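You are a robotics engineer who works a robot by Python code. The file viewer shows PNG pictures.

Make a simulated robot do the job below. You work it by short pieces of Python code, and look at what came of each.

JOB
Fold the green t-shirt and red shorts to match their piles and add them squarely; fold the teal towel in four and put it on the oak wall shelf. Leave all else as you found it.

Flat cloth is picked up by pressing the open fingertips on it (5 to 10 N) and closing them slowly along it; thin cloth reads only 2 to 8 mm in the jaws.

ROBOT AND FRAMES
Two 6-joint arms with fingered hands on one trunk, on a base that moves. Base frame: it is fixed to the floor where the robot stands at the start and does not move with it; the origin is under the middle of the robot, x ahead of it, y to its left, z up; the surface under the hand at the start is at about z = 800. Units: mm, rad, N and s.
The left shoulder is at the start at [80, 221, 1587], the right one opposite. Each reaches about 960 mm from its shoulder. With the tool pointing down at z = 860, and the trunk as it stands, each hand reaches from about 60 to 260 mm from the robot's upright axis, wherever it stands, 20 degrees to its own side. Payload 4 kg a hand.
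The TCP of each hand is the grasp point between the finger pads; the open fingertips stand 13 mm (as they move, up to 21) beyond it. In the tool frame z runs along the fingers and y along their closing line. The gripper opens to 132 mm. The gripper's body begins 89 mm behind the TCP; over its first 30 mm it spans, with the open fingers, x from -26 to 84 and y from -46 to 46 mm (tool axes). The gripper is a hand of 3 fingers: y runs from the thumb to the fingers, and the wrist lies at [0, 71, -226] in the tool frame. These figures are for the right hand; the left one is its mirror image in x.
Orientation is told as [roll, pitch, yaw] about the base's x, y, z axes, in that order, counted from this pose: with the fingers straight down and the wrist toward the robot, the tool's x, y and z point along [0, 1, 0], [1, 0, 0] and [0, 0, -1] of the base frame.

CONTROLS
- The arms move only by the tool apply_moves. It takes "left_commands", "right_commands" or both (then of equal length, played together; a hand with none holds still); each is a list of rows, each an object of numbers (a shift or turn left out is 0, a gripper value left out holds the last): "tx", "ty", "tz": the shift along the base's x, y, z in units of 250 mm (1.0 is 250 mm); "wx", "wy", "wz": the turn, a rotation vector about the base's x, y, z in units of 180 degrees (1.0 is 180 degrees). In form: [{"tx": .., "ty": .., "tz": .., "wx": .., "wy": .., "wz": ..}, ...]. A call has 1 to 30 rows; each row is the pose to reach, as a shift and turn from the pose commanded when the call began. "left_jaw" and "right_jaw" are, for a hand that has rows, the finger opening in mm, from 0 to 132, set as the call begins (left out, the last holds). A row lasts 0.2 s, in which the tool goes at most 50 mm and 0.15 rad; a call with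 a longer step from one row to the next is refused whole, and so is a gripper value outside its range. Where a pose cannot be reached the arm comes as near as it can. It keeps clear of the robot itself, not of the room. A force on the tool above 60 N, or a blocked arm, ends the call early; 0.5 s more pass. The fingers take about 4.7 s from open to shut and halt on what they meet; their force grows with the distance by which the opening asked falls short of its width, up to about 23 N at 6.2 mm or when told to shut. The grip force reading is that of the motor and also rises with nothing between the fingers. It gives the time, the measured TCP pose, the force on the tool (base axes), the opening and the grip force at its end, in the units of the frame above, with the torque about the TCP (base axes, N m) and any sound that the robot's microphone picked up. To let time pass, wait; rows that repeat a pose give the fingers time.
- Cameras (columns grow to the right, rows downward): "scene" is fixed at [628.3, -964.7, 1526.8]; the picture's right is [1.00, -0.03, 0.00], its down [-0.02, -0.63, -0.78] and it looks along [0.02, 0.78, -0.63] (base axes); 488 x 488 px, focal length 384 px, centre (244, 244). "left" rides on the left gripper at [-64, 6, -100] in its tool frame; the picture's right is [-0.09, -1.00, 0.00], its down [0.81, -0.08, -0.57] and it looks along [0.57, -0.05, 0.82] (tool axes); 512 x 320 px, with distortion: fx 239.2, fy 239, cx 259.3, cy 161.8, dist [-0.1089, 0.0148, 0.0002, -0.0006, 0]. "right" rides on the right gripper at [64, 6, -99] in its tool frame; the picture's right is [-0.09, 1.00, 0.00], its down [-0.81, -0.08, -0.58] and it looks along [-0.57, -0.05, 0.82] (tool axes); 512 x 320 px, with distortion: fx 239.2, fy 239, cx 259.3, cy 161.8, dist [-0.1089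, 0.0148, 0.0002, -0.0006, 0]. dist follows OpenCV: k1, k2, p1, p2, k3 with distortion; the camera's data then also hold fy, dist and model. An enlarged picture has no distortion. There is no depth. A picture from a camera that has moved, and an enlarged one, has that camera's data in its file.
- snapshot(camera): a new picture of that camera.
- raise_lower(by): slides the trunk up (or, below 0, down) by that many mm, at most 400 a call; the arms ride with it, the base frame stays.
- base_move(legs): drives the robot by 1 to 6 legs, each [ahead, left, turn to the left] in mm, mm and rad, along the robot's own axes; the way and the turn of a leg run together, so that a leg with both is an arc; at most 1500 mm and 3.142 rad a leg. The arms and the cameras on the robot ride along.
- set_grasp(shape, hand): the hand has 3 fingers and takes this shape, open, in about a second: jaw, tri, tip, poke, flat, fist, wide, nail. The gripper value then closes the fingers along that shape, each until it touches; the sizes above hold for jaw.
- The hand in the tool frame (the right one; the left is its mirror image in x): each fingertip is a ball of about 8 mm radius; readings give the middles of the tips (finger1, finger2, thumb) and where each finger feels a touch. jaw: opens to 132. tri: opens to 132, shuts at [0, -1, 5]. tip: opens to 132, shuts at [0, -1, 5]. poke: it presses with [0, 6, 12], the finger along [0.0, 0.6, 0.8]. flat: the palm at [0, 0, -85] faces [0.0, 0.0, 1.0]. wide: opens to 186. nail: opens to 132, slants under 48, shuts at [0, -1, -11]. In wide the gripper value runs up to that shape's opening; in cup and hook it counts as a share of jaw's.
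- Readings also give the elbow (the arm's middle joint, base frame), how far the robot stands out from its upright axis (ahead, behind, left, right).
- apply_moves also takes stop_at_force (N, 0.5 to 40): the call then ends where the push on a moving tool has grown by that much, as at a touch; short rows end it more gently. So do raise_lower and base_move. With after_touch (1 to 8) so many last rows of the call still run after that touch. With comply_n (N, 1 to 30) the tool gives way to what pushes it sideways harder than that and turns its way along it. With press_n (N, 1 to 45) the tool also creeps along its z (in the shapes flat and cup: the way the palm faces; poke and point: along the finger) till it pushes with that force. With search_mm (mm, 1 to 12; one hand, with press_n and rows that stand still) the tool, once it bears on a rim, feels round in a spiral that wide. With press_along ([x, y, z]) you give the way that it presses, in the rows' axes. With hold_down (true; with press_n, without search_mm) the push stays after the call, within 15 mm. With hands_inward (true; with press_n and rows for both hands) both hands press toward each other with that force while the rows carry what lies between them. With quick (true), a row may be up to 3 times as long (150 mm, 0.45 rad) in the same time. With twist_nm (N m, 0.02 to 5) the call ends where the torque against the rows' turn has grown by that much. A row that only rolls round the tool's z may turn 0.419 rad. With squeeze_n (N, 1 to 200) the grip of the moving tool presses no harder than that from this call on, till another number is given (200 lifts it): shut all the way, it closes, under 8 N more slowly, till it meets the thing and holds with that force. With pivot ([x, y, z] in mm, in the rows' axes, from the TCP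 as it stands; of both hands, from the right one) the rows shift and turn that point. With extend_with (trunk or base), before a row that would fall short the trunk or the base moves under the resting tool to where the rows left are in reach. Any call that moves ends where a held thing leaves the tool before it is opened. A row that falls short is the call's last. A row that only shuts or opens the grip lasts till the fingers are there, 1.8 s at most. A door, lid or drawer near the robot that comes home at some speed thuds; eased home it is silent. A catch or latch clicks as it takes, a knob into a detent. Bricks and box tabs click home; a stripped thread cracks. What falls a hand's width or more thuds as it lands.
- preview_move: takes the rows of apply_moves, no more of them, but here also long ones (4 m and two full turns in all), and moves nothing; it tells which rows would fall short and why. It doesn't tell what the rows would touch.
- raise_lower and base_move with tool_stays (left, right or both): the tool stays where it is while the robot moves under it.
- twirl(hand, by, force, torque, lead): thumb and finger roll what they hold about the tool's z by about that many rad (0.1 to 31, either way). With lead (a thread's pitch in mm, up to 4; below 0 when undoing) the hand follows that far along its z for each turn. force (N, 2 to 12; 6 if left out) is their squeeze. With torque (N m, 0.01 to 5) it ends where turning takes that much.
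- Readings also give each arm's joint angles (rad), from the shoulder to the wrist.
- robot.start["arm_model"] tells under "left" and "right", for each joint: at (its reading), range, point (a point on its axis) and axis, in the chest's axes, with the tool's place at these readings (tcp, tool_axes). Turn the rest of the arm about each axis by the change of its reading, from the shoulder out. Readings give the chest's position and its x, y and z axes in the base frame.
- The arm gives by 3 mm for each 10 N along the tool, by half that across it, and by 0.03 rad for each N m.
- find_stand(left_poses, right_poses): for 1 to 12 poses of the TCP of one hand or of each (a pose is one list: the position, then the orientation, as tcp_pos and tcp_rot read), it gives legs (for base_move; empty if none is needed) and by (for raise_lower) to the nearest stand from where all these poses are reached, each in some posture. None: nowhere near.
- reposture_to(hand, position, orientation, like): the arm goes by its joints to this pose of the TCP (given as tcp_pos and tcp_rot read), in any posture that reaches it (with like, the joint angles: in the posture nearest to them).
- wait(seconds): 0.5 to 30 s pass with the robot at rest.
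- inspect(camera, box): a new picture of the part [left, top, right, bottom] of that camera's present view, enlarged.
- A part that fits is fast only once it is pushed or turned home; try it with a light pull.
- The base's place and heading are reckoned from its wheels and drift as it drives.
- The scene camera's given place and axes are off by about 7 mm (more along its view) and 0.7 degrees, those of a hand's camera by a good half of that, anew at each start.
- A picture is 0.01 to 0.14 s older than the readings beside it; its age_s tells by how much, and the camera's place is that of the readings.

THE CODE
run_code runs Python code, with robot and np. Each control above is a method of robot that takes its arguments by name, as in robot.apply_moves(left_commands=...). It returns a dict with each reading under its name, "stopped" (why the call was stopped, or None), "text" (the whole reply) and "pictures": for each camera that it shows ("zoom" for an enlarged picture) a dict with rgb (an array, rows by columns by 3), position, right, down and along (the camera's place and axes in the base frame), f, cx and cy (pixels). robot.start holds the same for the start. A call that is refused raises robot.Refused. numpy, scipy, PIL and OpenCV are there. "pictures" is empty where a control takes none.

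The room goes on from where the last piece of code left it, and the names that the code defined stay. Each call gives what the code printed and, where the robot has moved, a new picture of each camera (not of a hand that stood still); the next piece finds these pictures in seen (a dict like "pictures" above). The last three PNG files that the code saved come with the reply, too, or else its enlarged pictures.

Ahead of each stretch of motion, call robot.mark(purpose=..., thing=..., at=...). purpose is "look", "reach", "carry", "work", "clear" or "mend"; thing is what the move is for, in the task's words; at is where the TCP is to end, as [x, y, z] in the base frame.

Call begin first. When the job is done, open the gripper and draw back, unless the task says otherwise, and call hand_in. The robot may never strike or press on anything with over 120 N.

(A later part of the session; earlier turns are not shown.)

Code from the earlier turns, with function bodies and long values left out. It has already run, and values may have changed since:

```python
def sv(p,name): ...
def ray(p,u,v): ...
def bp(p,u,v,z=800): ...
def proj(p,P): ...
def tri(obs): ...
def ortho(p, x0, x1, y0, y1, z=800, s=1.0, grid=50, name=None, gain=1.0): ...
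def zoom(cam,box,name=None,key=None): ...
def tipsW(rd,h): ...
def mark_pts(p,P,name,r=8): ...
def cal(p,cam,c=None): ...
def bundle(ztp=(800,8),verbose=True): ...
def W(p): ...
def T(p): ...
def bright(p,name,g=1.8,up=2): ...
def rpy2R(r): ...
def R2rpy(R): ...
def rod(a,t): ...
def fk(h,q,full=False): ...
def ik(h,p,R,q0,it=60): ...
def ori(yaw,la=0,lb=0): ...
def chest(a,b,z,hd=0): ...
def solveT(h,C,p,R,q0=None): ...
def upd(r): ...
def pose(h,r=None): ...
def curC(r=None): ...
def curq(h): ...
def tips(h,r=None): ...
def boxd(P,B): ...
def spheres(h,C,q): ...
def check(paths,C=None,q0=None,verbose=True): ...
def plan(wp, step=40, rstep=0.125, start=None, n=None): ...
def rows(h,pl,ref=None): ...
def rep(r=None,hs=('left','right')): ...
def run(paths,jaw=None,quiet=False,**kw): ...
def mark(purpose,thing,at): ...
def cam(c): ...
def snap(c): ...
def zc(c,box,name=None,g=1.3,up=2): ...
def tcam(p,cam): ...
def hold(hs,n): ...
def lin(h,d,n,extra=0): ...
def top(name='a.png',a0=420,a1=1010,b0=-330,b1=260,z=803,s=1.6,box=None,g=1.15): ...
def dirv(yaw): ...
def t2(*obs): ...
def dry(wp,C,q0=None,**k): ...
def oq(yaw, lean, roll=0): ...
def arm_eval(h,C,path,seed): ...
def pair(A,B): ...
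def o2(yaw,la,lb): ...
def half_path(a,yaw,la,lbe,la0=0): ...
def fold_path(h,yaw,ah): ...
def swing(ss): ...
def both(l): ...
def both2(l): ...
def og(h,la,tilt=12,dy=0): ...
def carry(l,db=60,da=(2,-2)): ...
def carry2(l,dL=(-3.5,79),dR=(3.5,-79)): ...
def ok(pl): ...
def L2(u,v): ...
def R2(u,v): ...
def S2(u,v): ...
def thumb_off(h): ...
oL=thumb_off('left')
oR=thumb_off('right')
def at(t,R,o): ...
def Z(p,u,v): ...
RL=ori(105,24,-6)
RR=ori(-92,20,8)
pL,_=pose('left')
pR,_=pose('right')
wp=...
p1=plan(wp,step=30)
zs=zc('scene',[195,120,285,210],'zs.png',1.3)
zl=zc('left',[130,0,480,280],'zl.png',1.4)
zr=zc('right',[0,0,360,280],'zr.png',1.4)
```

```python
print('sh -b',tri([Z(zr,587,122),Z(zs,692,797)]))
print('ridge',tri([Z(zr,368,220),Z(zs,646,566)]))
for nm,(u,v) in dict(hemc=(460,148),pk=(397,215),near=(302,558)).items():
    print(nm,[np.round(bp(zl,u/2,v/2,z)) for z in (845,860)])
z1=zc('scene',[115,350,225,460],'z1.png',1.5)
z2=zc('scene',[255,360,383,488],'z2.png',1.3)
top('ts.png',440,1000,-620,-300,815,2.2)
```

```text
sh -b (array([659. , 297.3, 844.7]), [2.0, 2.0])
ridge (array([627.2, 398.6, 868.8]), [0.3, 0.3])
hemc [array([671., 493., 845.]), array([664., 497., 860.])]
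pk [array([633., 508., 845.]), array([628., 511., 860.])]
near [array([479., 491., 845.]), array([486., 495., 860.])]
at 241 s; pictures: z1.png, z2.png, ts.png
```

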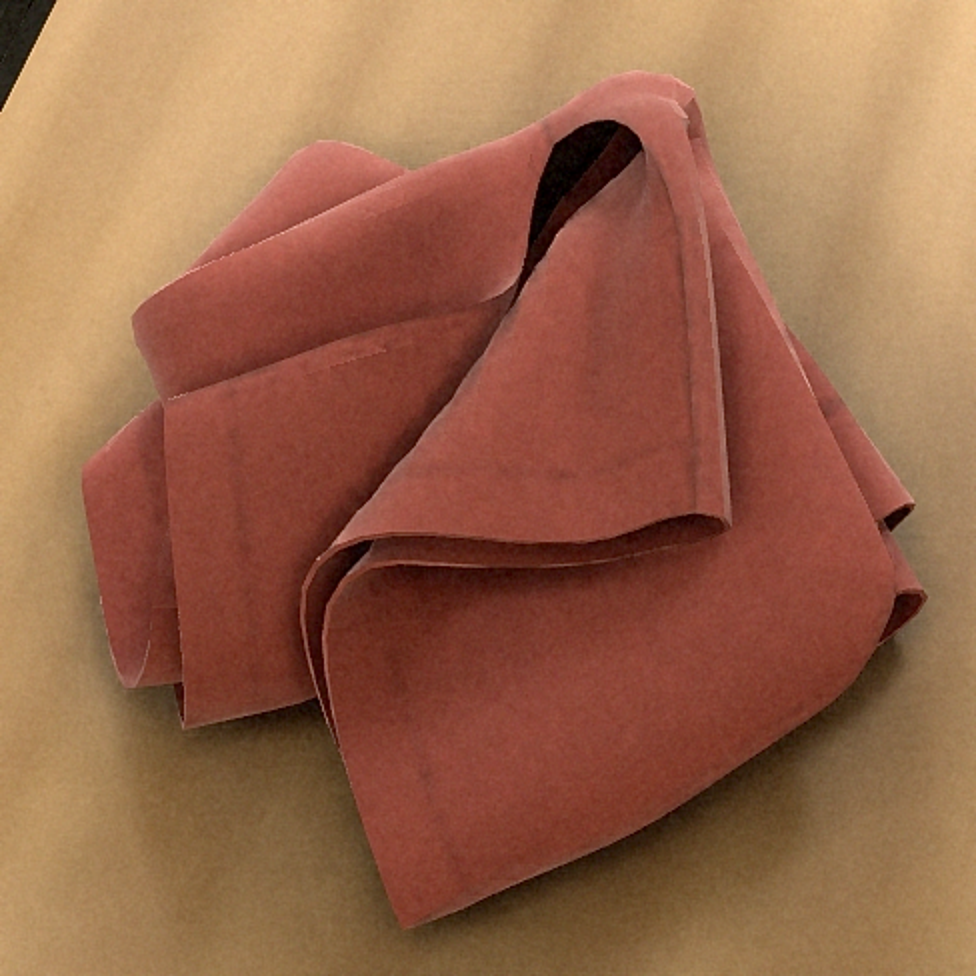

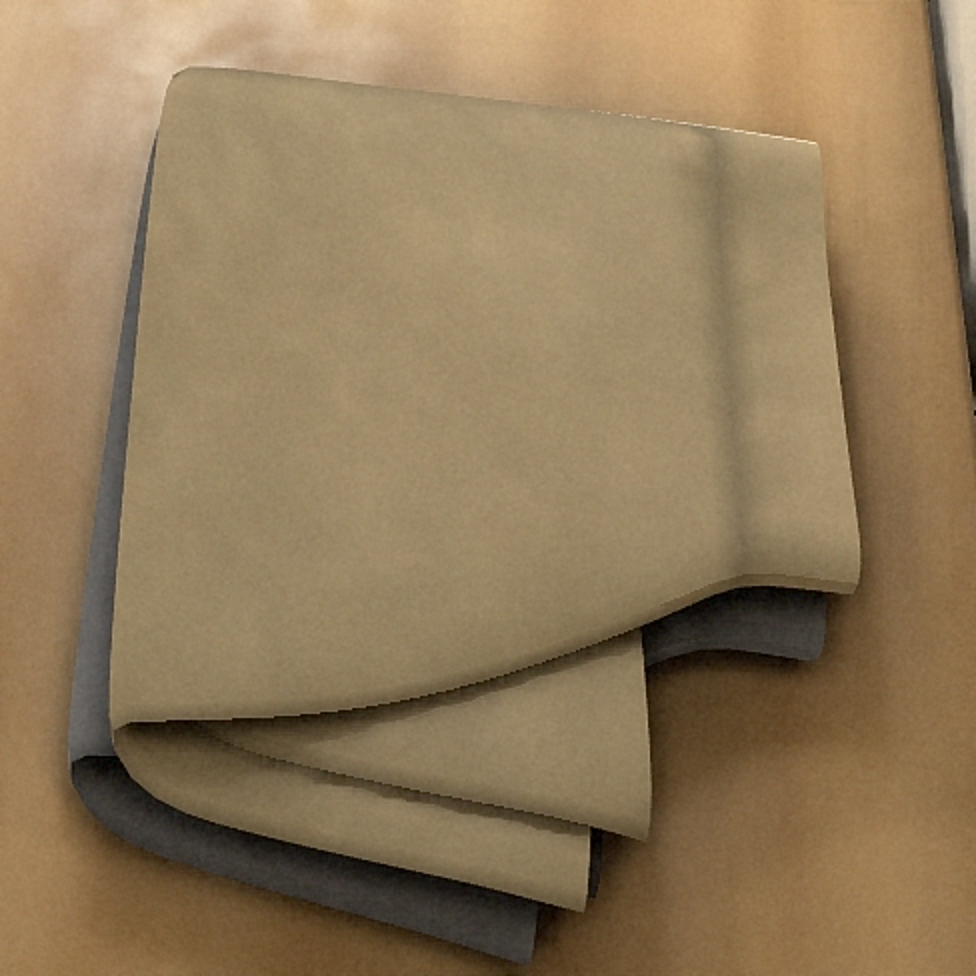

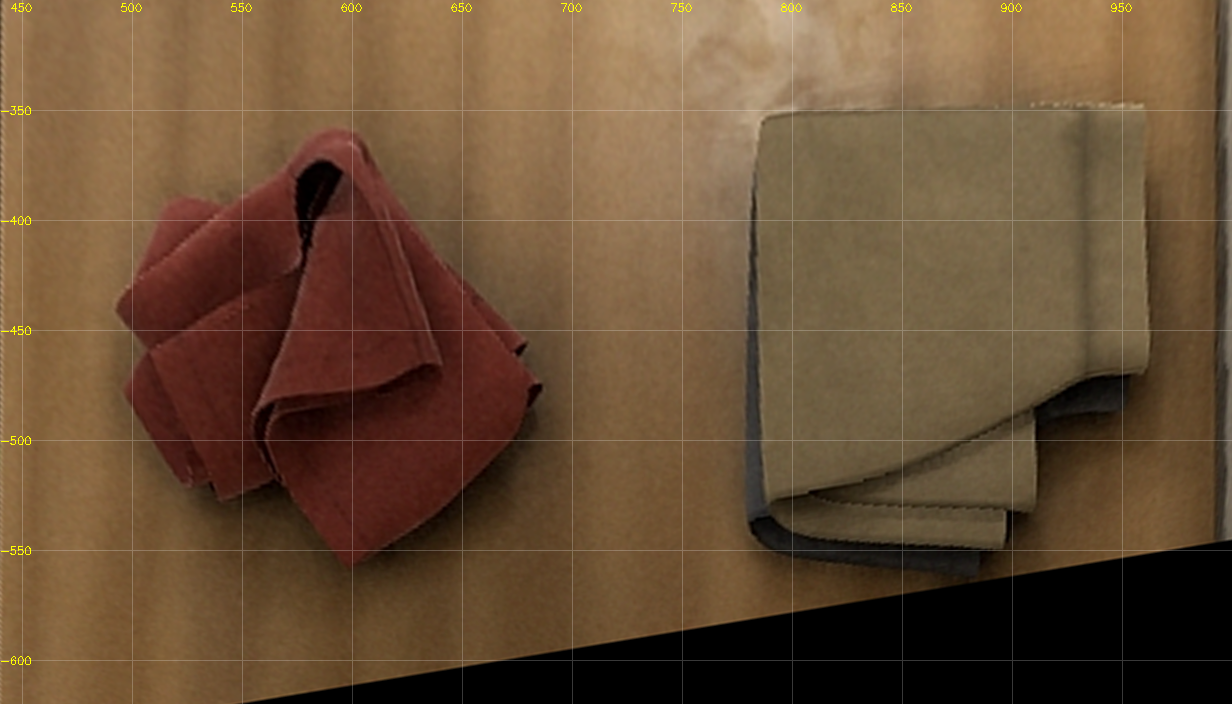

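```python
mark('reach','red shorts',[500,-450,980])
r=robot.base_move(legs=[[0,-76,0]]); upd(r); rep()
wp={'left':[(np.array([590,330,960.]),ori(100,30,-8)),(np.array([590,60,960.]),ori(90,25,-10))],'right':[(np.array([560,60,975.]),ori(-90,28,0)),(np.array([505,-440,965.]),ori(-90,35,-8))]}
p1=plan(wp,step=45); check(p1); print(ok(p1), len(p1['left']))
```

```text
t 243.4 stopped None chest [ 141.  -98. 1491.] []
  left [575.9 431.7 927.6] yaw 108 z [ 0.53 -0.06 -0.84] F [0.6 0.8 0.8] gap 19.8 gf 0.0 tipz [924.2 912.9 929.4] {}
  right [575.7 206.6 948.7] yaw -90 z [ 0.38  0.14 -0.92] F [ 0.6 -0.5  0.3] gap 21.4 gf 0.0 tipz [946.4 936.3 947.8] {}
left bad [] shelf 151.0 @ 16 table 179.0 elbow 1.49 2.03 j5 1.06 j6 1.51 1.93 j7 1.32
right bad [] shelf 165.0 @ 0 table 206.0 elbow 1.44 2.27 j5 0.81 j6 0.83 1.77 j7 2.37
  between arms 104 @ 0
["right hand would fall short: row 14, 15, 16, 17 (row 14: the arm would meet the robot's body; short by 33.0 mm and 0.017 rad; the last pose is in reach with the trunk moved by -100.0 mm; with extend_with the robot looks for a place from which the rows are in reach)"]
False 17
at 243 s; pictures: scene, right, left
```

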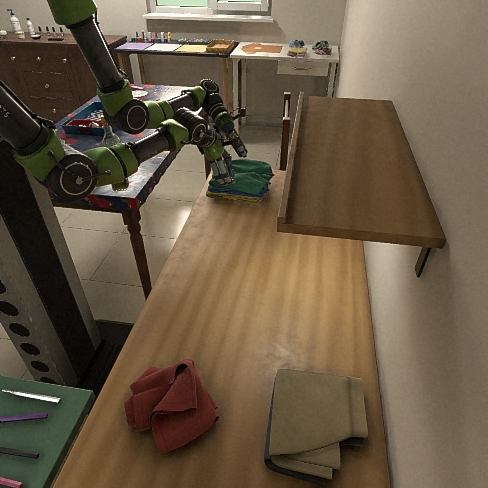

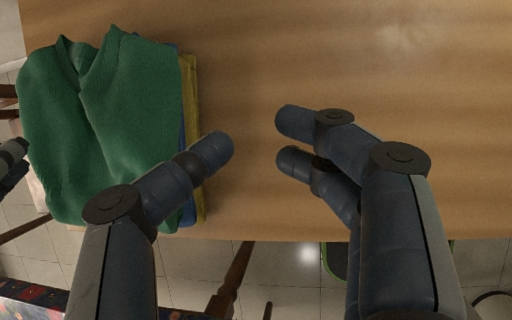

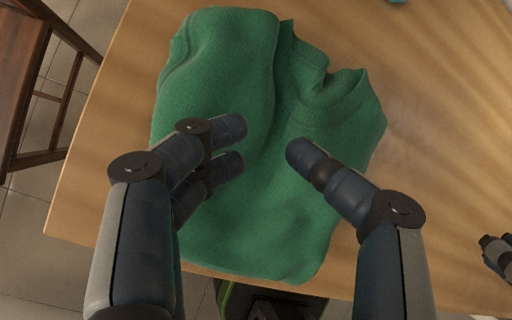

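```python
wp={'left':[(np.array([590,330,960.]),ori(100,30,-8)),(np.array([590,60,960.]),ori(90,22,-10))],'right':[(np.array([570,60,970.]),ori(-90,22,0)),(np.array([545,-440,945.]),ori(-90,16,0))]}
p1=plan(wp,step=45); check(p1); o=ok(p1); print(o)
if o:
    mark('reach','red shorts',[545,-440,945])
    run(p1,jaw={'right':70,'left':30})
    zr=zc('right',[110,20,430,300],'zr.png',1.6)
    ortho(snap('right'),440,740,-600,-320,825,3,50,'or.png',1.6)
```

```text
left bad [] shelf 146.0 @ 16 table 179.0 elbow 1.49 2.02 j5 1.06 j6 1.56 1.93 j7 1.38
right bad [] shelf 158.0 @ 2 table 203.0 elbow 1.43 2.14 j5 0.78 j6 0.84 1.96 j7 2.36
  between arms 109 @ 0
True
t 248.2 stopped None chest [ 141. -103. 1491.] []
  left [589.9  58.3 961.4] yaw 88 z [ 0.37 -0.17 -0.91] F [-0.6  0.7  0.9] gap 29.4 gf 0.0 tipz [956.9 947.  961.7] {}
  right [ 544.9 -442.2  945.3] yaw -90 z [ 0.28  0.   -0.96] F [ 0.4 -0.   0.2] gap 69.6 gf 0.1 tipz [943.1 937.2 941.9] {}
at 248 s; pictures: scene, right, left, zr.png, or.png
```

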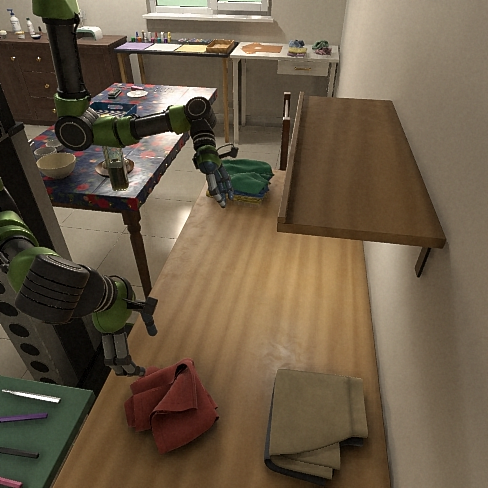

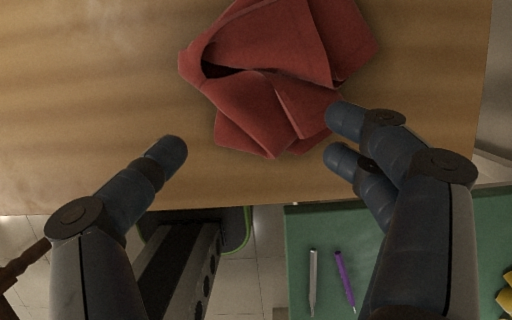

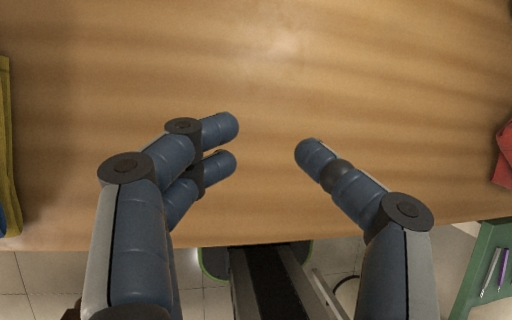

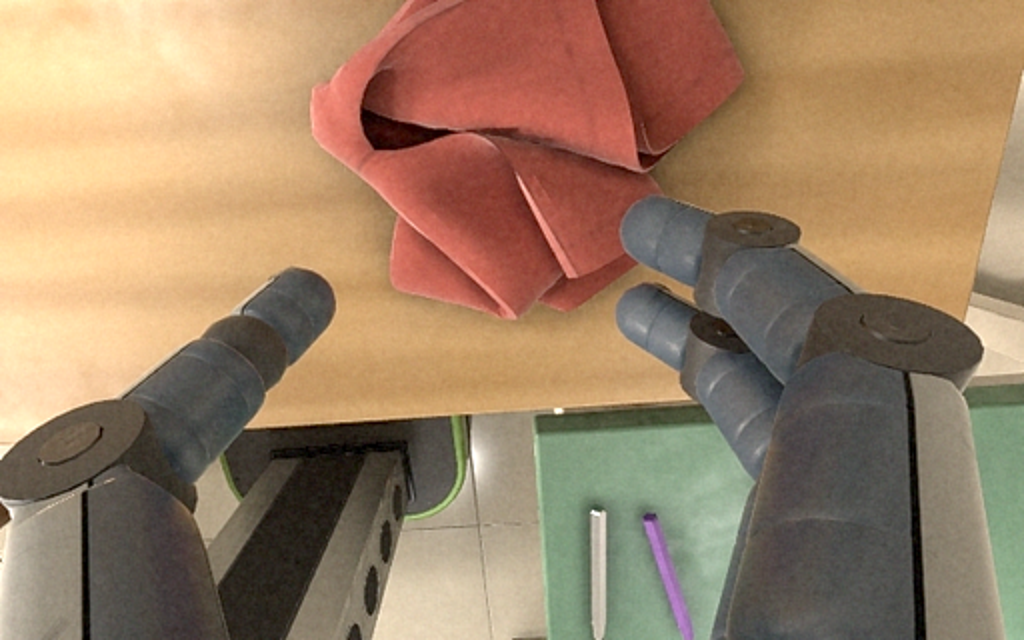

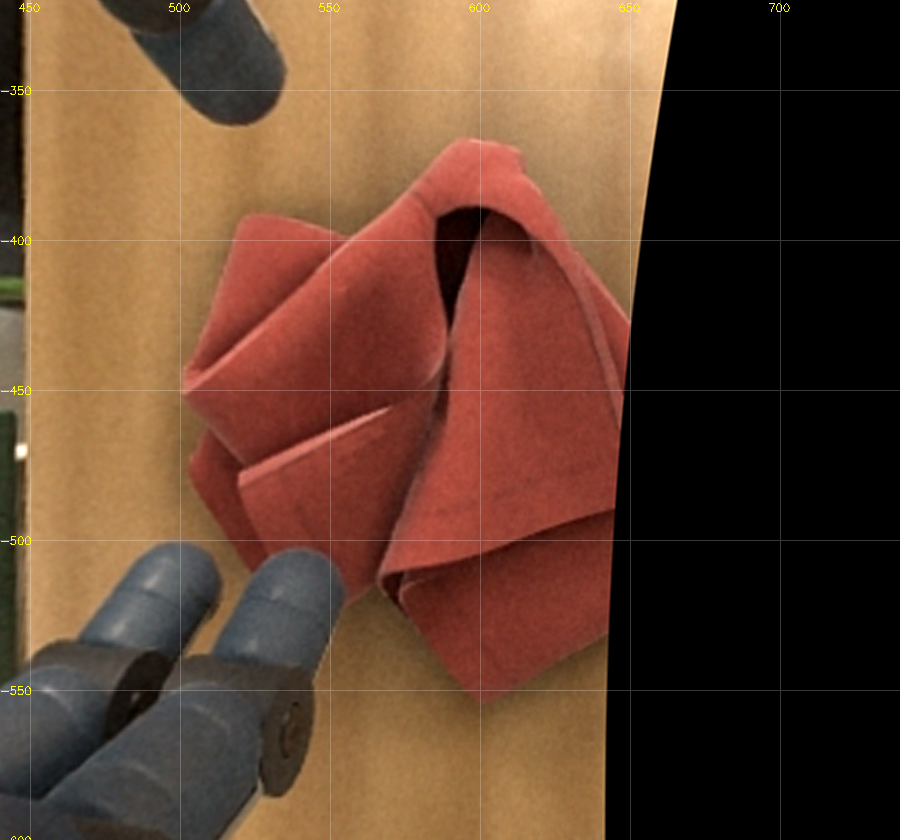

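```python
zr=zc('right',[170,0,390,165],'zr.png',1.7)
z1=zc('scene',[115,350,225,460],'z1.png',1.6)
```

```text
at 248 s; pictures: zr.png, z1.png
```

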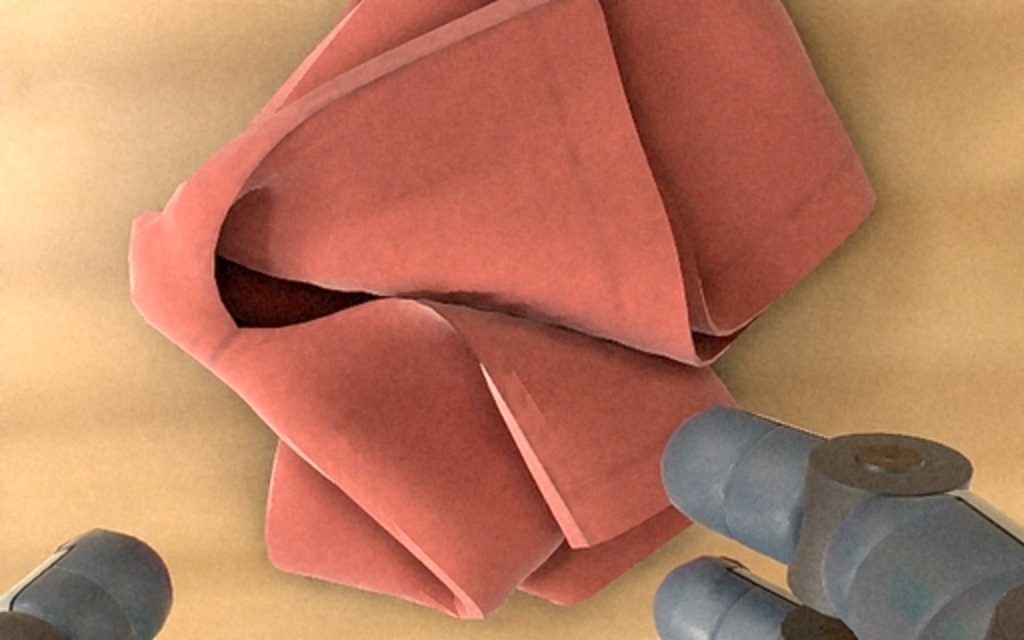

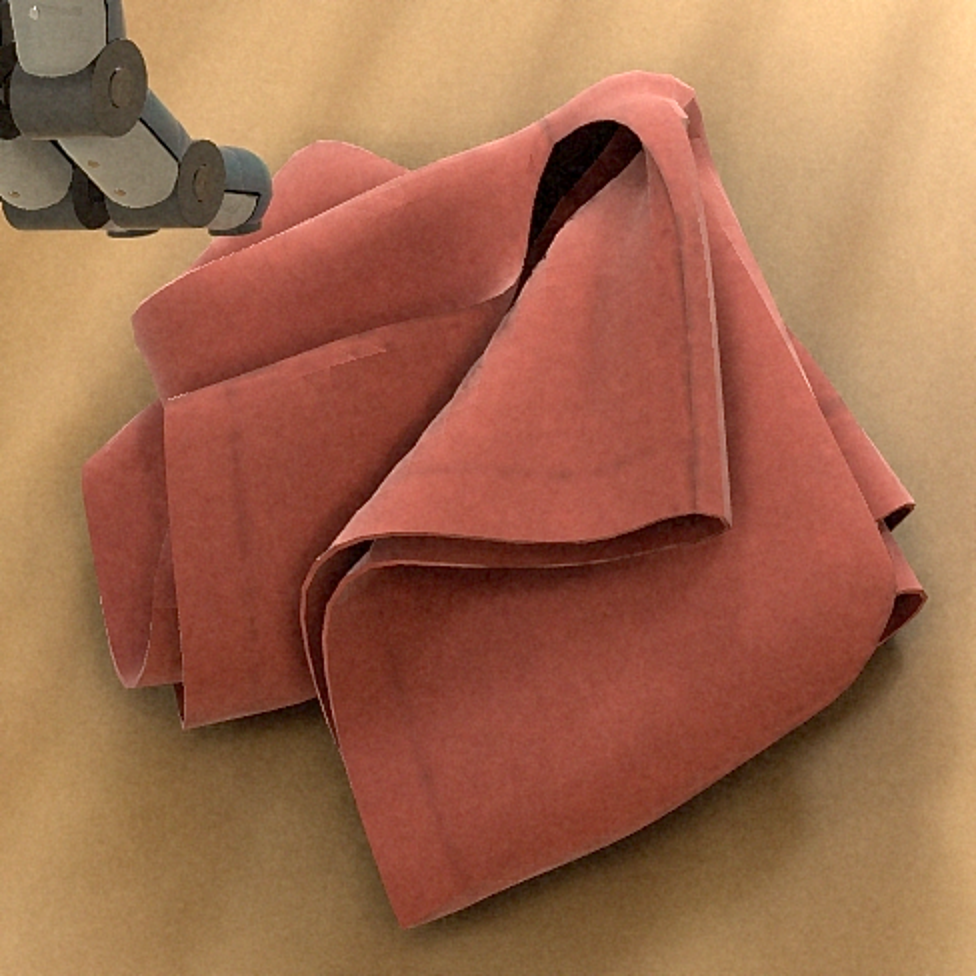

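```python
P={'leg1 outer':((875,203),(405,927)),'leg1 curl':((700,364),(318,560)),'leg2 ridge':((578,547),(165,402)),'leg2 peak':((475,615),(135,318)),'under L':((272,565),(322,142)),'under tip':((568,605),(84,466)),'arch':((133,250),(645,72)),'seam':((225,345),(548,130))}
for k,(a,b) in P.items(): print(k,tri([Z(zr,*a),Z(z1,*b)]))
for k,uv in {'leg1 inner':(728,525),'leg2 outer':(185,727),'under2':(130,687),'r1':(914,505),'r2':(926,597)}.items():
    print(k,[np.round(bp(z1,uv[0]/2,uv[1]/2,z)) for z in (805,820,840,860)])
```

```text
leg1 outer (array([ 600.3, -558.7,  816.7]), [0.7, 0.7])
leg1 curl (array([ 567.3, -505.9,  850.1]), [0.2, 0.2])
leg2 ridge (array([ 523.7, -476.9,  848.5]), [1.4, 1.4])
leg2 peak (array([ 501.7, -449.5,  830.3]), [1.2, 1.2])
under L (array([ 518.6, -389.2,  813.2]), [0.8, 0.8])
under tip (array([ 498.3, -477.5,  815.9]), [0.9, 0.9])
arch (array([ 601.9, -378.7,  848.8]), [2.1, 2.1])
seam (array([ 580.6, -392.6,  838.8]), [0.6, 0.6])
leg1 inner [array([ 639., -462.,  805.]), array([ 642., -470.,  820.]), array([ 647., -480.,  840.]), array([ 651., -490.,  860.])]
leg2 outer [array([ 537., -524.,  805.]), array([ 543., -530.,  820.]), array([ 550., -538.,  840.]), array([ 557., -547.,  860.])]
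under2 [array([ 523., -518.,  805.]), array([ 528., -524.,  820.]), array([ 536., -533.,  840.]), array([ 543., -541.,  860.])]
r1 [array([ 679., -451.,  805.]), array([ 681., -459.,  820.]), array([ 684., -469.,  840.]), array([ 688., -480.,  860.])]
r2 [array([ 686., -471.,  805.]), array([ 688., -478.,  820.]), array([ 691., -488.,  840.]), array([ 694., -498.,  860.])]
at 248 s; pictures: none, as the robot has not moved
```

```python
Rg=oq(-98,7)
print(np.round(Rg,2))
wp={'right':[(np.array([595,-540,885.]),Rg),(np.array([601.5,-547,824.]),Rg)]}
p1=plan(wp,step=14); check(p1); o=ok(p1); print(o,len(p1['right']))
```

```text
[[ 0.99 -0.14  0.02]
 [-0.14 -0.98  0.12]
 [ 0.   -0.12 -0.99]]
right bad [(0, np.float64(0.01)), (1, np.float64(0.04)), (2, np.float64(0.06)), (3, np.float64(0.07)), (4, np.float64(0.08)), (5, np.float64(0.07)), (6, np.float64(0.07)), (7, np.float64(0.06)), (8, np.float64(0.04)), (9, np.float64(0.02))] shelf 195.0 @ 0 table 85.0 elbow 0.99 1.92 j5 0.78 j6 1.81 1.96 j7 1.15
  between arms 285 @ 0
['right hand would fall short: row 5, 6 (row 5: joint 5 at its end (1 is at the shoulder); short by 14.0 mm and 0.035 rad; another posture of the arm reaches the last pose; with extend_with the robot looks for a place from which the rows are in reach)']
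False 16
at 248 s; pictures: scene
```

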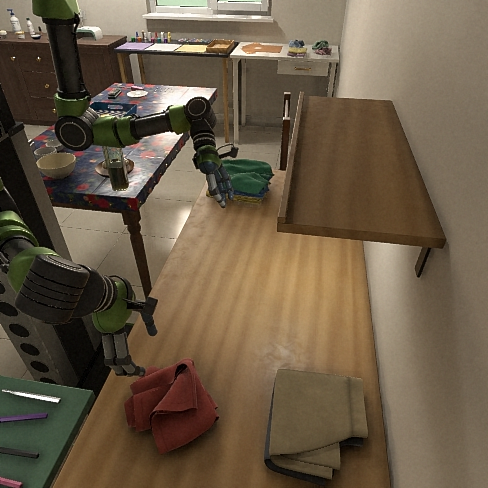

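```python
Rg=ori(-98,8,5)
wp={'right':[(np.array([592,-535,890.]),ori(-96,15,2)),(np.array([601.5,-547,832.]),Rg)]}
p1=plan(wp,step=16); check(p1); o=ok(p1); print(o,len(p1['right']))
if o:
    mark('reach','red shorts',[601,-547,815])
    run(p1,jaw={'right':29})
    zr=zc('right',[150,60,370,240],'zr.png',1.7)
    z1=zc('scene',[115,360,235,480],'z1.png',1.6)
    print(np.round(tips('right'),1))
```

```text
right bad [(1, np.float64(0.01)), (2, np.float64(0.01))] shelf 197.0 @ 0 table 92.0 elbow 1.15 1.93 j5 0.78 j6 1.79 1.96 j7 1.09
  between arms 283 @ 0
True 13
t 251.4 stopped None chest [ 141. -104. 1491.] []
  right [ 601.2 -546.9  832.2] yaw -97 z [ 0.13  0.09 -0.99] F [-0.2 -0.1  0.7] gap 29.4 gf 0.1 tipz [826.3 823.  830.2] {}
[[ 610.8 -569.9  826.3]
 [ 587.4 -566.5  823. ]
 [ 604.3 -523.4  830.2]]
at 251 s; pictures: scene, right, zr.png, z1.png
```

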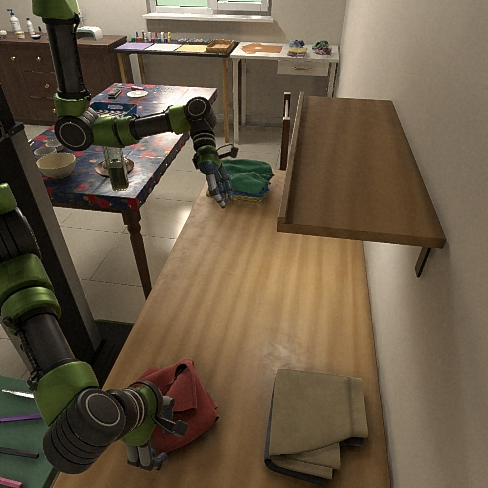

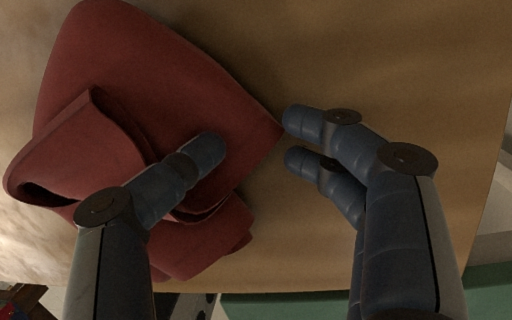

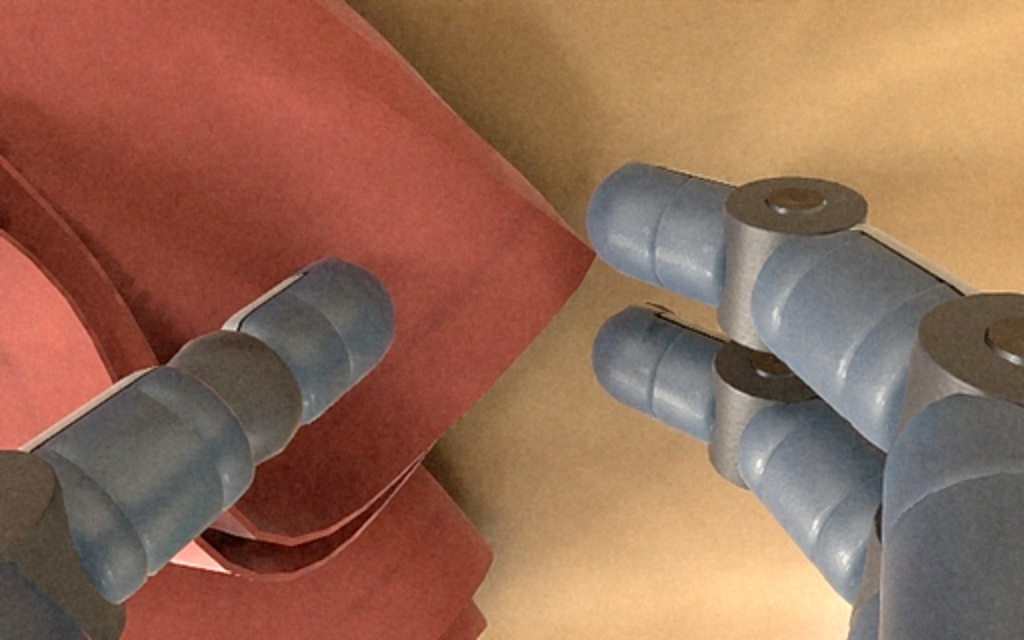

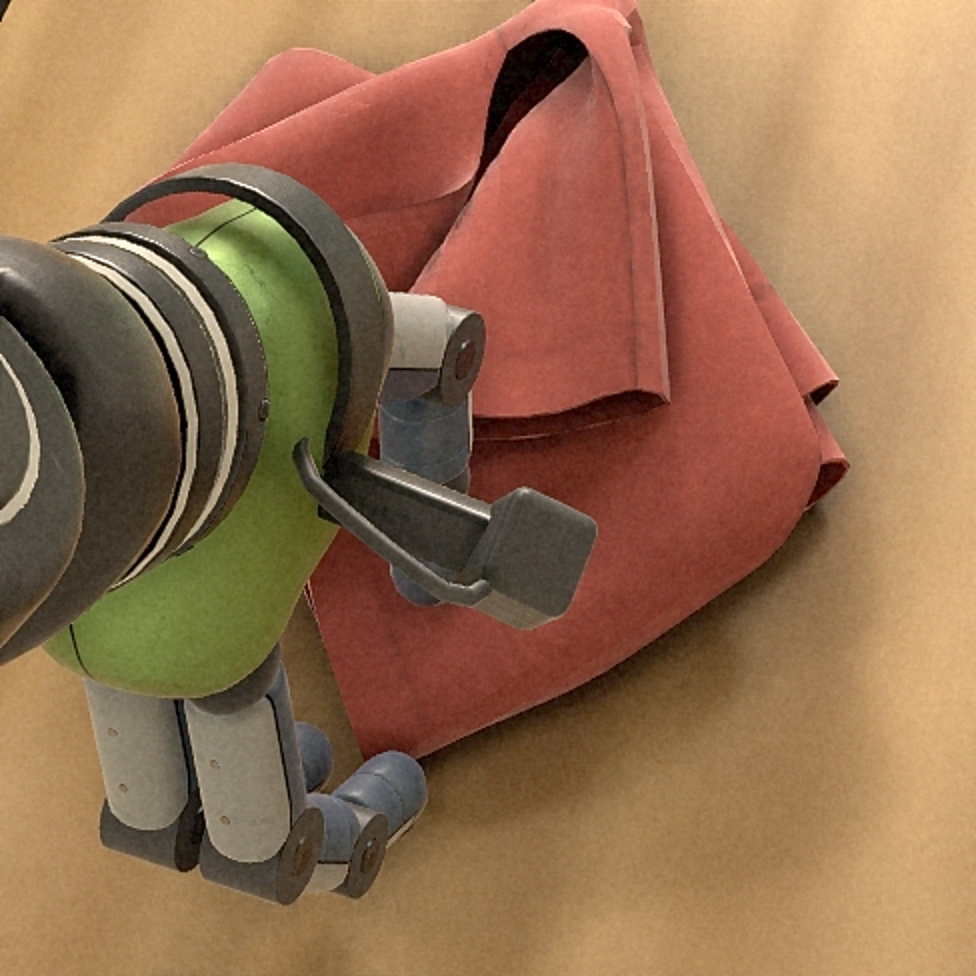

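```python
def pinch(hs,shift=8,pn=5.5,n0=6,n=9):
    run(hold(hs,n0),press_n=pn,press_along=[0,0,-1],quiet=True)
    pl={}
    for h in hs:
        p,R=pose(h); d=-R[:,1].copy(); d[2]=0; d/=np.linalg.norm(d)
        pl[h]=[(p+d*shift*min(1,(i+1)/6),R) for i in range(n)]
    r=run(pl,jaw={h:0 for h in hs},press_n=pn,press_along=[0,0,-1])
    for h in hs:
        p,R=pose(h); print(h,'tips tool',np.round([R.T@(t-p) for t in np.array(tips(h))],1).tolist())
    return r
run(plan({'right':[(np.array([601.5,-547,822.]),Rg)]},step=6),quiet=True)
pinch(['right'])
zr=zc('right',[150,60,370,240],'zr.png',1.7)
```

```text
t 256.3 stopped None chest [ 141. -104. 1491.] []
  right [ 603.6 -539.5  816.5] yaw -98 z [ 0.14  0.08 -0.99] F [ 0.7 -1.3  2.8] gap 0.0 gf 22.7 tipz [812.  810.3 814.1] {'right_touch': [None, [-15.0, 2.1, 12.8], None]}
right tips tool [[12.1, 4.9, 5.7], [-11.4, 5.1, 4.2], [-0.4, -6.7, 3.1]]
at 256 s; pictures: scene, right, zr.png
```

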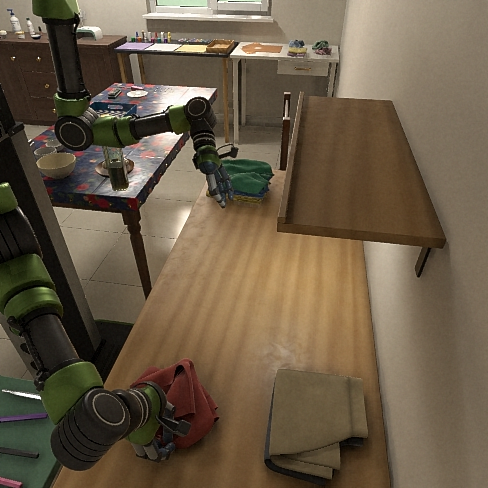

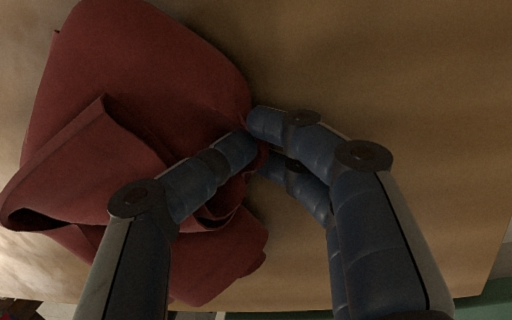

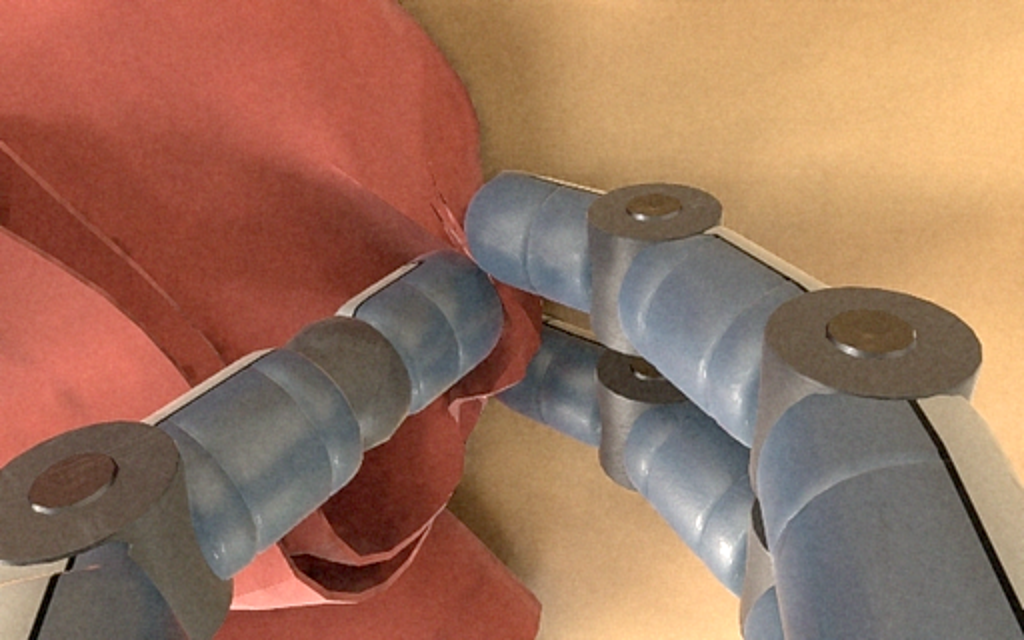

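```python
wpA={'right':[(np.array([598,-525,880.]),ori(-98,16,10)),(np.array([592,-470,1000.]),ori(-95,28,22))]}
pA=plan(wpA,step=30); check(pA); print(ok(pA))
for up in (150,200,250):
    C=chest(141,-104,1491+up,0)
    st={'right':(wpA['right'][-1][0]+[0,0,up],wpA['right'][-1][1])}
    pB=plan({'right':[(np.array([590,-300,1300.]),ori(-90,35,35))]},step=40,start=st); print(up); check(pB,C)
```

```text
right bad [(4, np.float64(0.06)), (5, np.float64(0.1)), (6, np.float64(0.13)), (7, np.float64(0.14))] shelf 204.0 @ 7 table 93.0 elbow 1.19 1.73 j5 1.26 j6 1.79 1.96 j7 1.15
  between arms 333 @ 7
['right hand would fall short: row 6, 7, 8 (row 6: joint 5 at its end (1 is at the shoulder); short by 19.0 mm and 0.052 rad; the last pose is in reach with the trunk moved by 50.0 mm; with extend_with the robot looks for a place from which the rows are in reach)']
False
150
right bad [(0, np.float64(0.12)), (1, np.float64(0.1)), (2, np.float64(0.06)), (3, np.float64(0.01))] shelf 154.0 @ 2 table 390.0 elbow 1.79 2.23 j5 1.56 j6 1.85 1.96 j7 1.52
  between arms 283 @ 6
200
right bad [(0, np.float64(0.12)), (1, np.float64(0.09)), (2, np.float64(0.05))] shelf 160.0 @ 2 table 440.0 elbow 1.78 2.12 j5 1.51 j6 1.84 1.96 j7 1.35
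  between arms 272 @ 6
250
right bad [(0, np.float64(0.11)), (1, np.float64(0.06)), (2, np.float64(0.01))] shelf 170.0 @ 1 table 490.0 elbow 1.77 2.0 j5 1.47 j6 1.83 1.96 j7 1.2
  between arms 266 @ 5
at 256 s; pictures: scene
```

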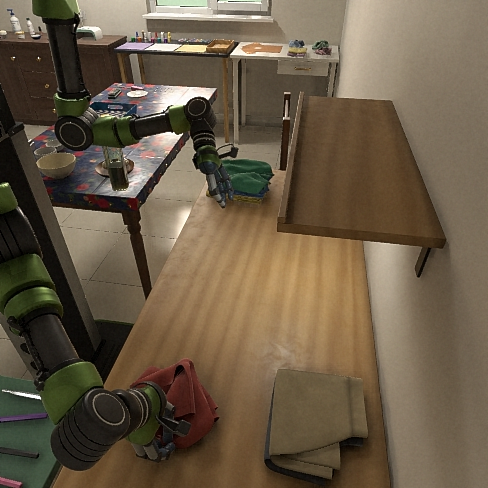

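```python
C=chest(141,-104,1691,0)
p0,R0=pose('right')
st={'right':(p0+[0,0,200],R0)}
for la,lb in ((50,10),(55,15),(60,20),(50,25)):
    pB=plan({'right':[(np.array([600,-470,1110.]),ori(-95,32,8)),(np.array([600,-300,1300.]),ori(-90,la,lb))]},step=40,start=st); print(la,lb); check(pB,C)
```

```text
50 10
right bad [] shelf 152.0 @ 7 table 290.0 elbow 1.22 2.35 j5 1.13 j6 1.51 1.79 j7 1.08
  between arms 246 @ 9
55 15
right bad [] shelf 153.0 @ 7 table 290.0 elbow 1.22 2.29 j5 1.25 j6 1.51 1.79 j7 0.94
  between arms 240 @ 9
60 20
right bad [] shelf 154.0 @ 7 table 290.0 elbow 1.22 2.23 j5 1.39 j6 1.52 1.79 j7 0.91
  between arms 234 @ 10
50 25
right bad [] shelf 153.0 @ 7 table 290.0 elbow 1.22 2.21 j5 1.4 j6 1.65 1.8 j7 1.05
  between arms 248 @ 11
at 256 s; pictures: none, as the robot has not moved
```

```python
mark('work','red shorts',[600,-300,1300])
r=robot.raise_lower(by=200); upd(r); rep()
pB=plan({'right':[(np.array([600,-470,1110.]),ori(-95,32,8)),(np.array([600,-300,1300.]),ori(-90,50,20))]},step=35)
o=ok(pB); print(o)
if o: run(pB)
z1=zc('scene',[40,110,280,400],'z1.png',1.5)
```

```text
t 258.2 stopped None chest [ 141. -104. 1588.] []
  left [ 590.    57.6 1057.1] yaw 88 z [ 0.37 -0.17 -0.91] F [-0.   1.1  0.2] gap 29.4 gf 0.1 tipz [1052.6 1042.7 1057.4] {}
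  right [ 602.5 -539.2  911.4] yaw -98 z [ 0.14  0.08 -0.99] F [ 0.3 -0.3 -0.6] gap 0.0 gf 10.1 tipz [906.2 905.3 909. ] {}
True
t 262.0 stopped None chest [ 141. -103. 1588.] []
  right [ 601.  -299.8 1300.7] yaw -82 z [ 0.75  0.3  -0.59] F [ 2.2 -0.8 -0.9] gap 0.0 gf 22.8 tipz [1305.9 1288.1 1299.6] {}
at 262 s; pictures: scene, right, left, z1.png
```

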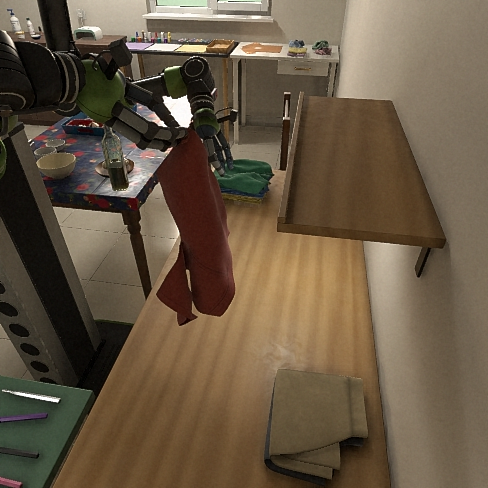

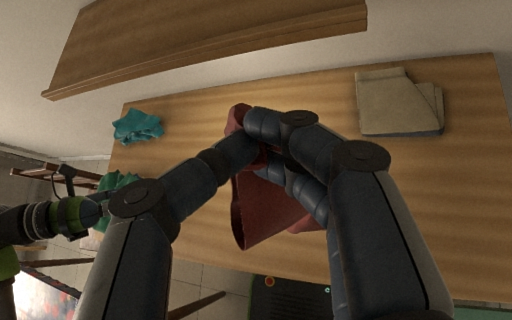

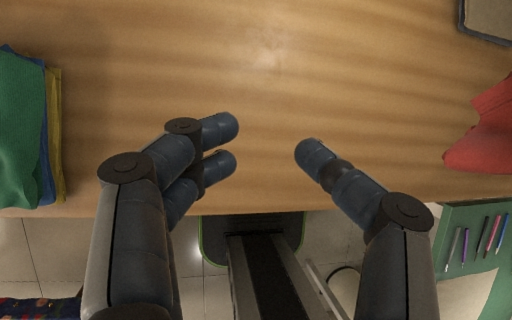

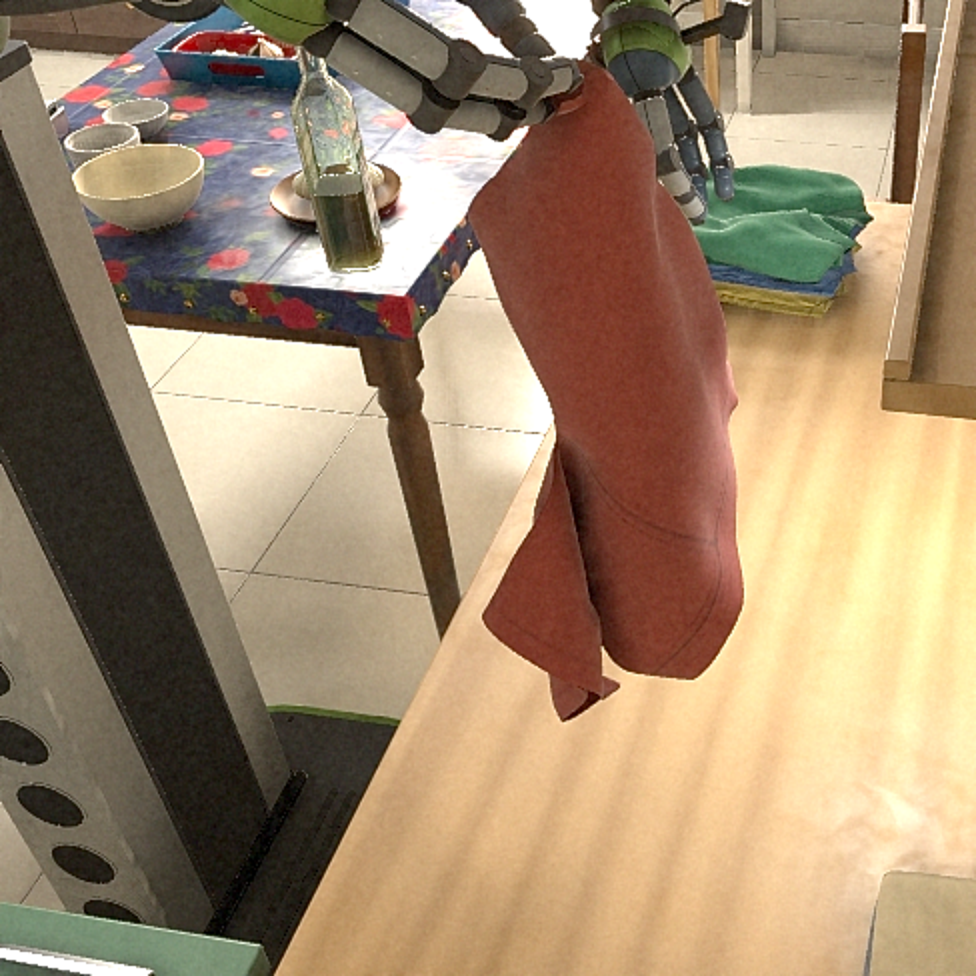

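```python
z1=zc('scene',[140,190,280,330],'z1.png',1.7)
zl=zc('left',[400,40,512,200],'zl.png',1.5)
zr=zc('right',[200,90,360,260],'zr.png',1.7)
```

```text
at 267 s; pictures: z1.png, zl.png, zr.png
```

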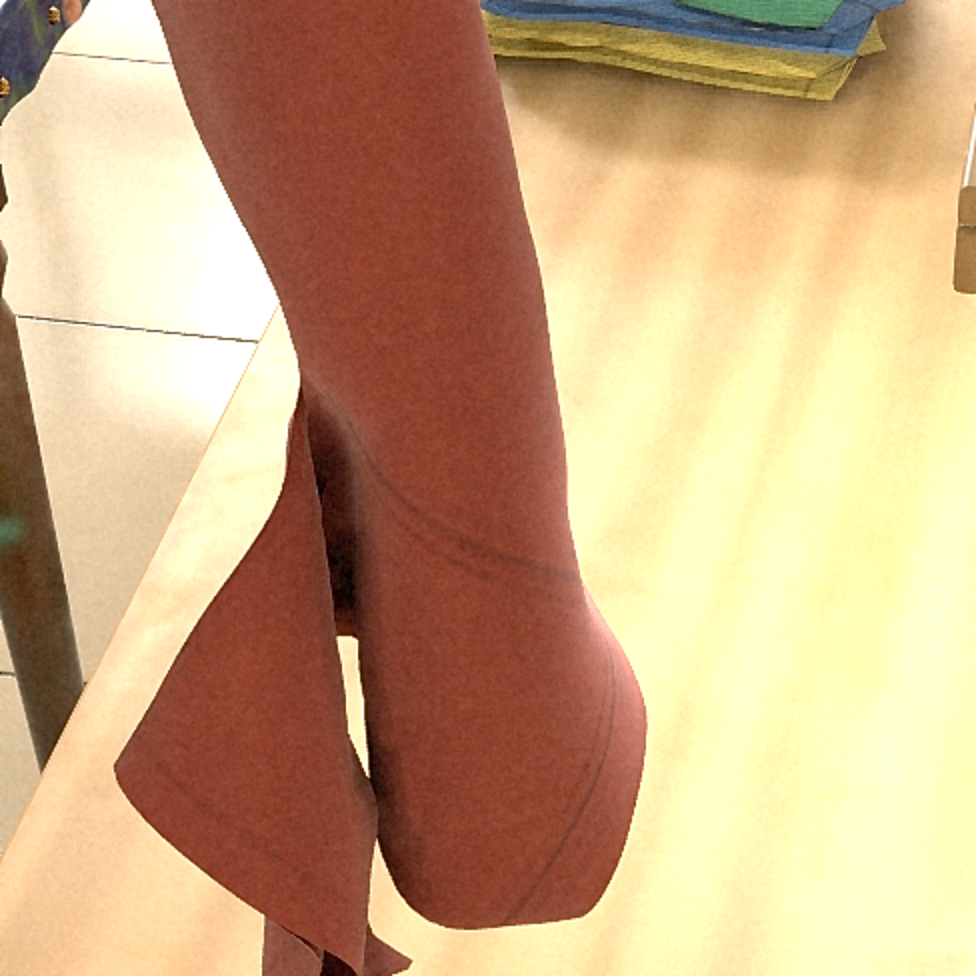

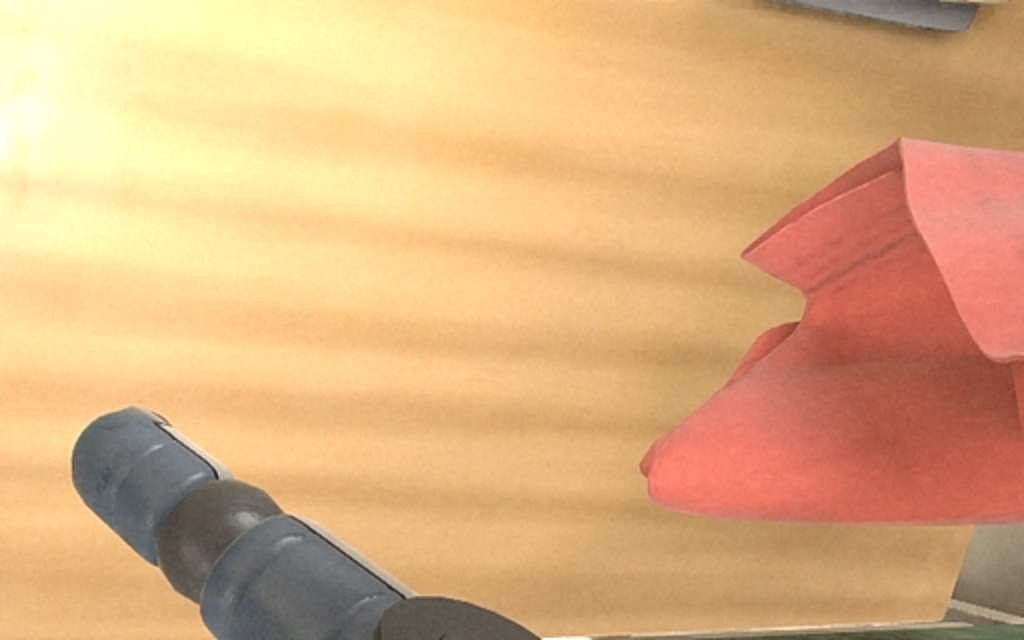

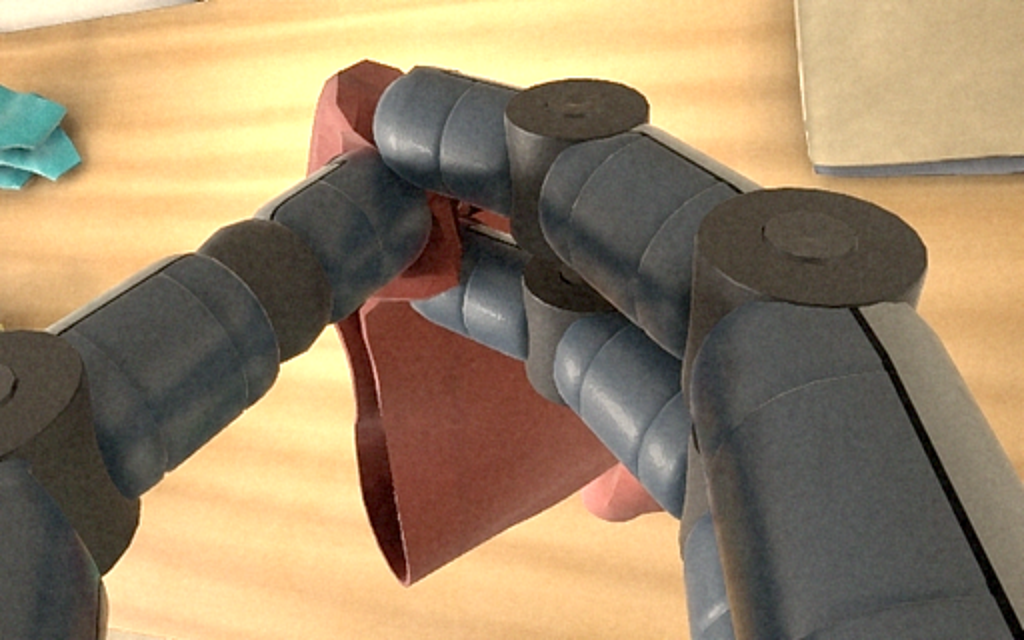

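```python
z1=zc('scene',[130,120,280,335],'z1.png',1.7)
zl=zc('left',[400,40,512,200],'zl.png',1.5)
print(zl['position'],zl['rgb'].shape,z1['rgb'].shape)
def epi(pa,ua,va,pb,zs_):
    return [(np.round(bp(pa,ua/2,va/2,z)).tolist(),np.round(2*proj(pb,bp(pa,ua/2,va/2,z))).tolist()) for z in zs_]
for uv in ((742,255),(900,138),(905,195),(995,358),(645,470)):
    print(uv); 
    for e in epi(zl,*uv,z1,(860,900,940,980,1020,1060)): print('   ',e)
```

```text
[ 615.49225244   85.93758363 1173.20590243] (320, 512, 3) (488, 488, 3)
(742, 255)
    ([654.0, -352.0, 860.0], [535.0, 1030.0])
    ([649.0, -296.0, 900.0], [547.0, 878.0])
    ([644.0, -240.0, 940.0], [559.0, 734.0])
    ([639.0, -184.0, 980.0], [570.0, 595.0])
    ([634.0, -128.0, 1020.0], [580.0, 463.0])
    ([629.0, -72.0, 1060.0], [590.0, 336.0])
(900, 138)
    ([711.0, -427.0, 860.0], [628.0, 1195.0])
    ([699.0, -362.0, 900.0], [626.0, 1006.0])
    ([687.0, -296.0, 940.0], [625.0, 830.0])
    ([674.0, -231.0, 980.0], [623.0, 665.0])
    ([662.0, -165.0, 1020.0], [621.0, 512.0])
    ([650.0, -100.0, 1060.0], [620.0, 367.0])
(905, 195)
    ([687.0, -441.0, 860.0], [565.0, 1215.0])
    ([678.0, -374.0, 900.0], [573.0, 1022.0])
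    ([668.0, -307.0, 940.0], [581.0, 842.0])
    ([659.0, -239.0, 980.0], [588.0, 674.0])
    ([650.0, -172.0, 1020.0], [594.0, 517.0])
    ([641.0, -105.0, 1060.0], [601.0, 371.0])
(995, 358)
    ([612.0, -537.0, 860.0], [321.0, 1414.0])
    ([613.0, -457.0, 900.0], [372.0, 1170.0])
    ([613.0, -378.0, 940.0], [418.0, 950.0])
    ([614.0, -298.0, 980.0], [460.0, 751.0])
    ([614.0, -219.0, 1020.0], [498.0, 570.0])
    ([614.0, -139.0, 1060.0], [533.0, 404.0])
(645, 470)
    ([551.0, -327.0, 860.0], [337.0, 958.0])
    ([559.0, -274.0, 900.0], [377.0, 821.0])
    ([567.0, -222.0, 940.0], [415.0, 690.0])
    ([576.0, -169.0, 980.0], [452.0, 563.0])
    ([584.0, -116.0, 1020.0], [489.0, 440.0])
    ([592.0, -63.0, 1060.0], [523.0, 321.0])
at 271 s; pictures: z1.png, zl.png
```

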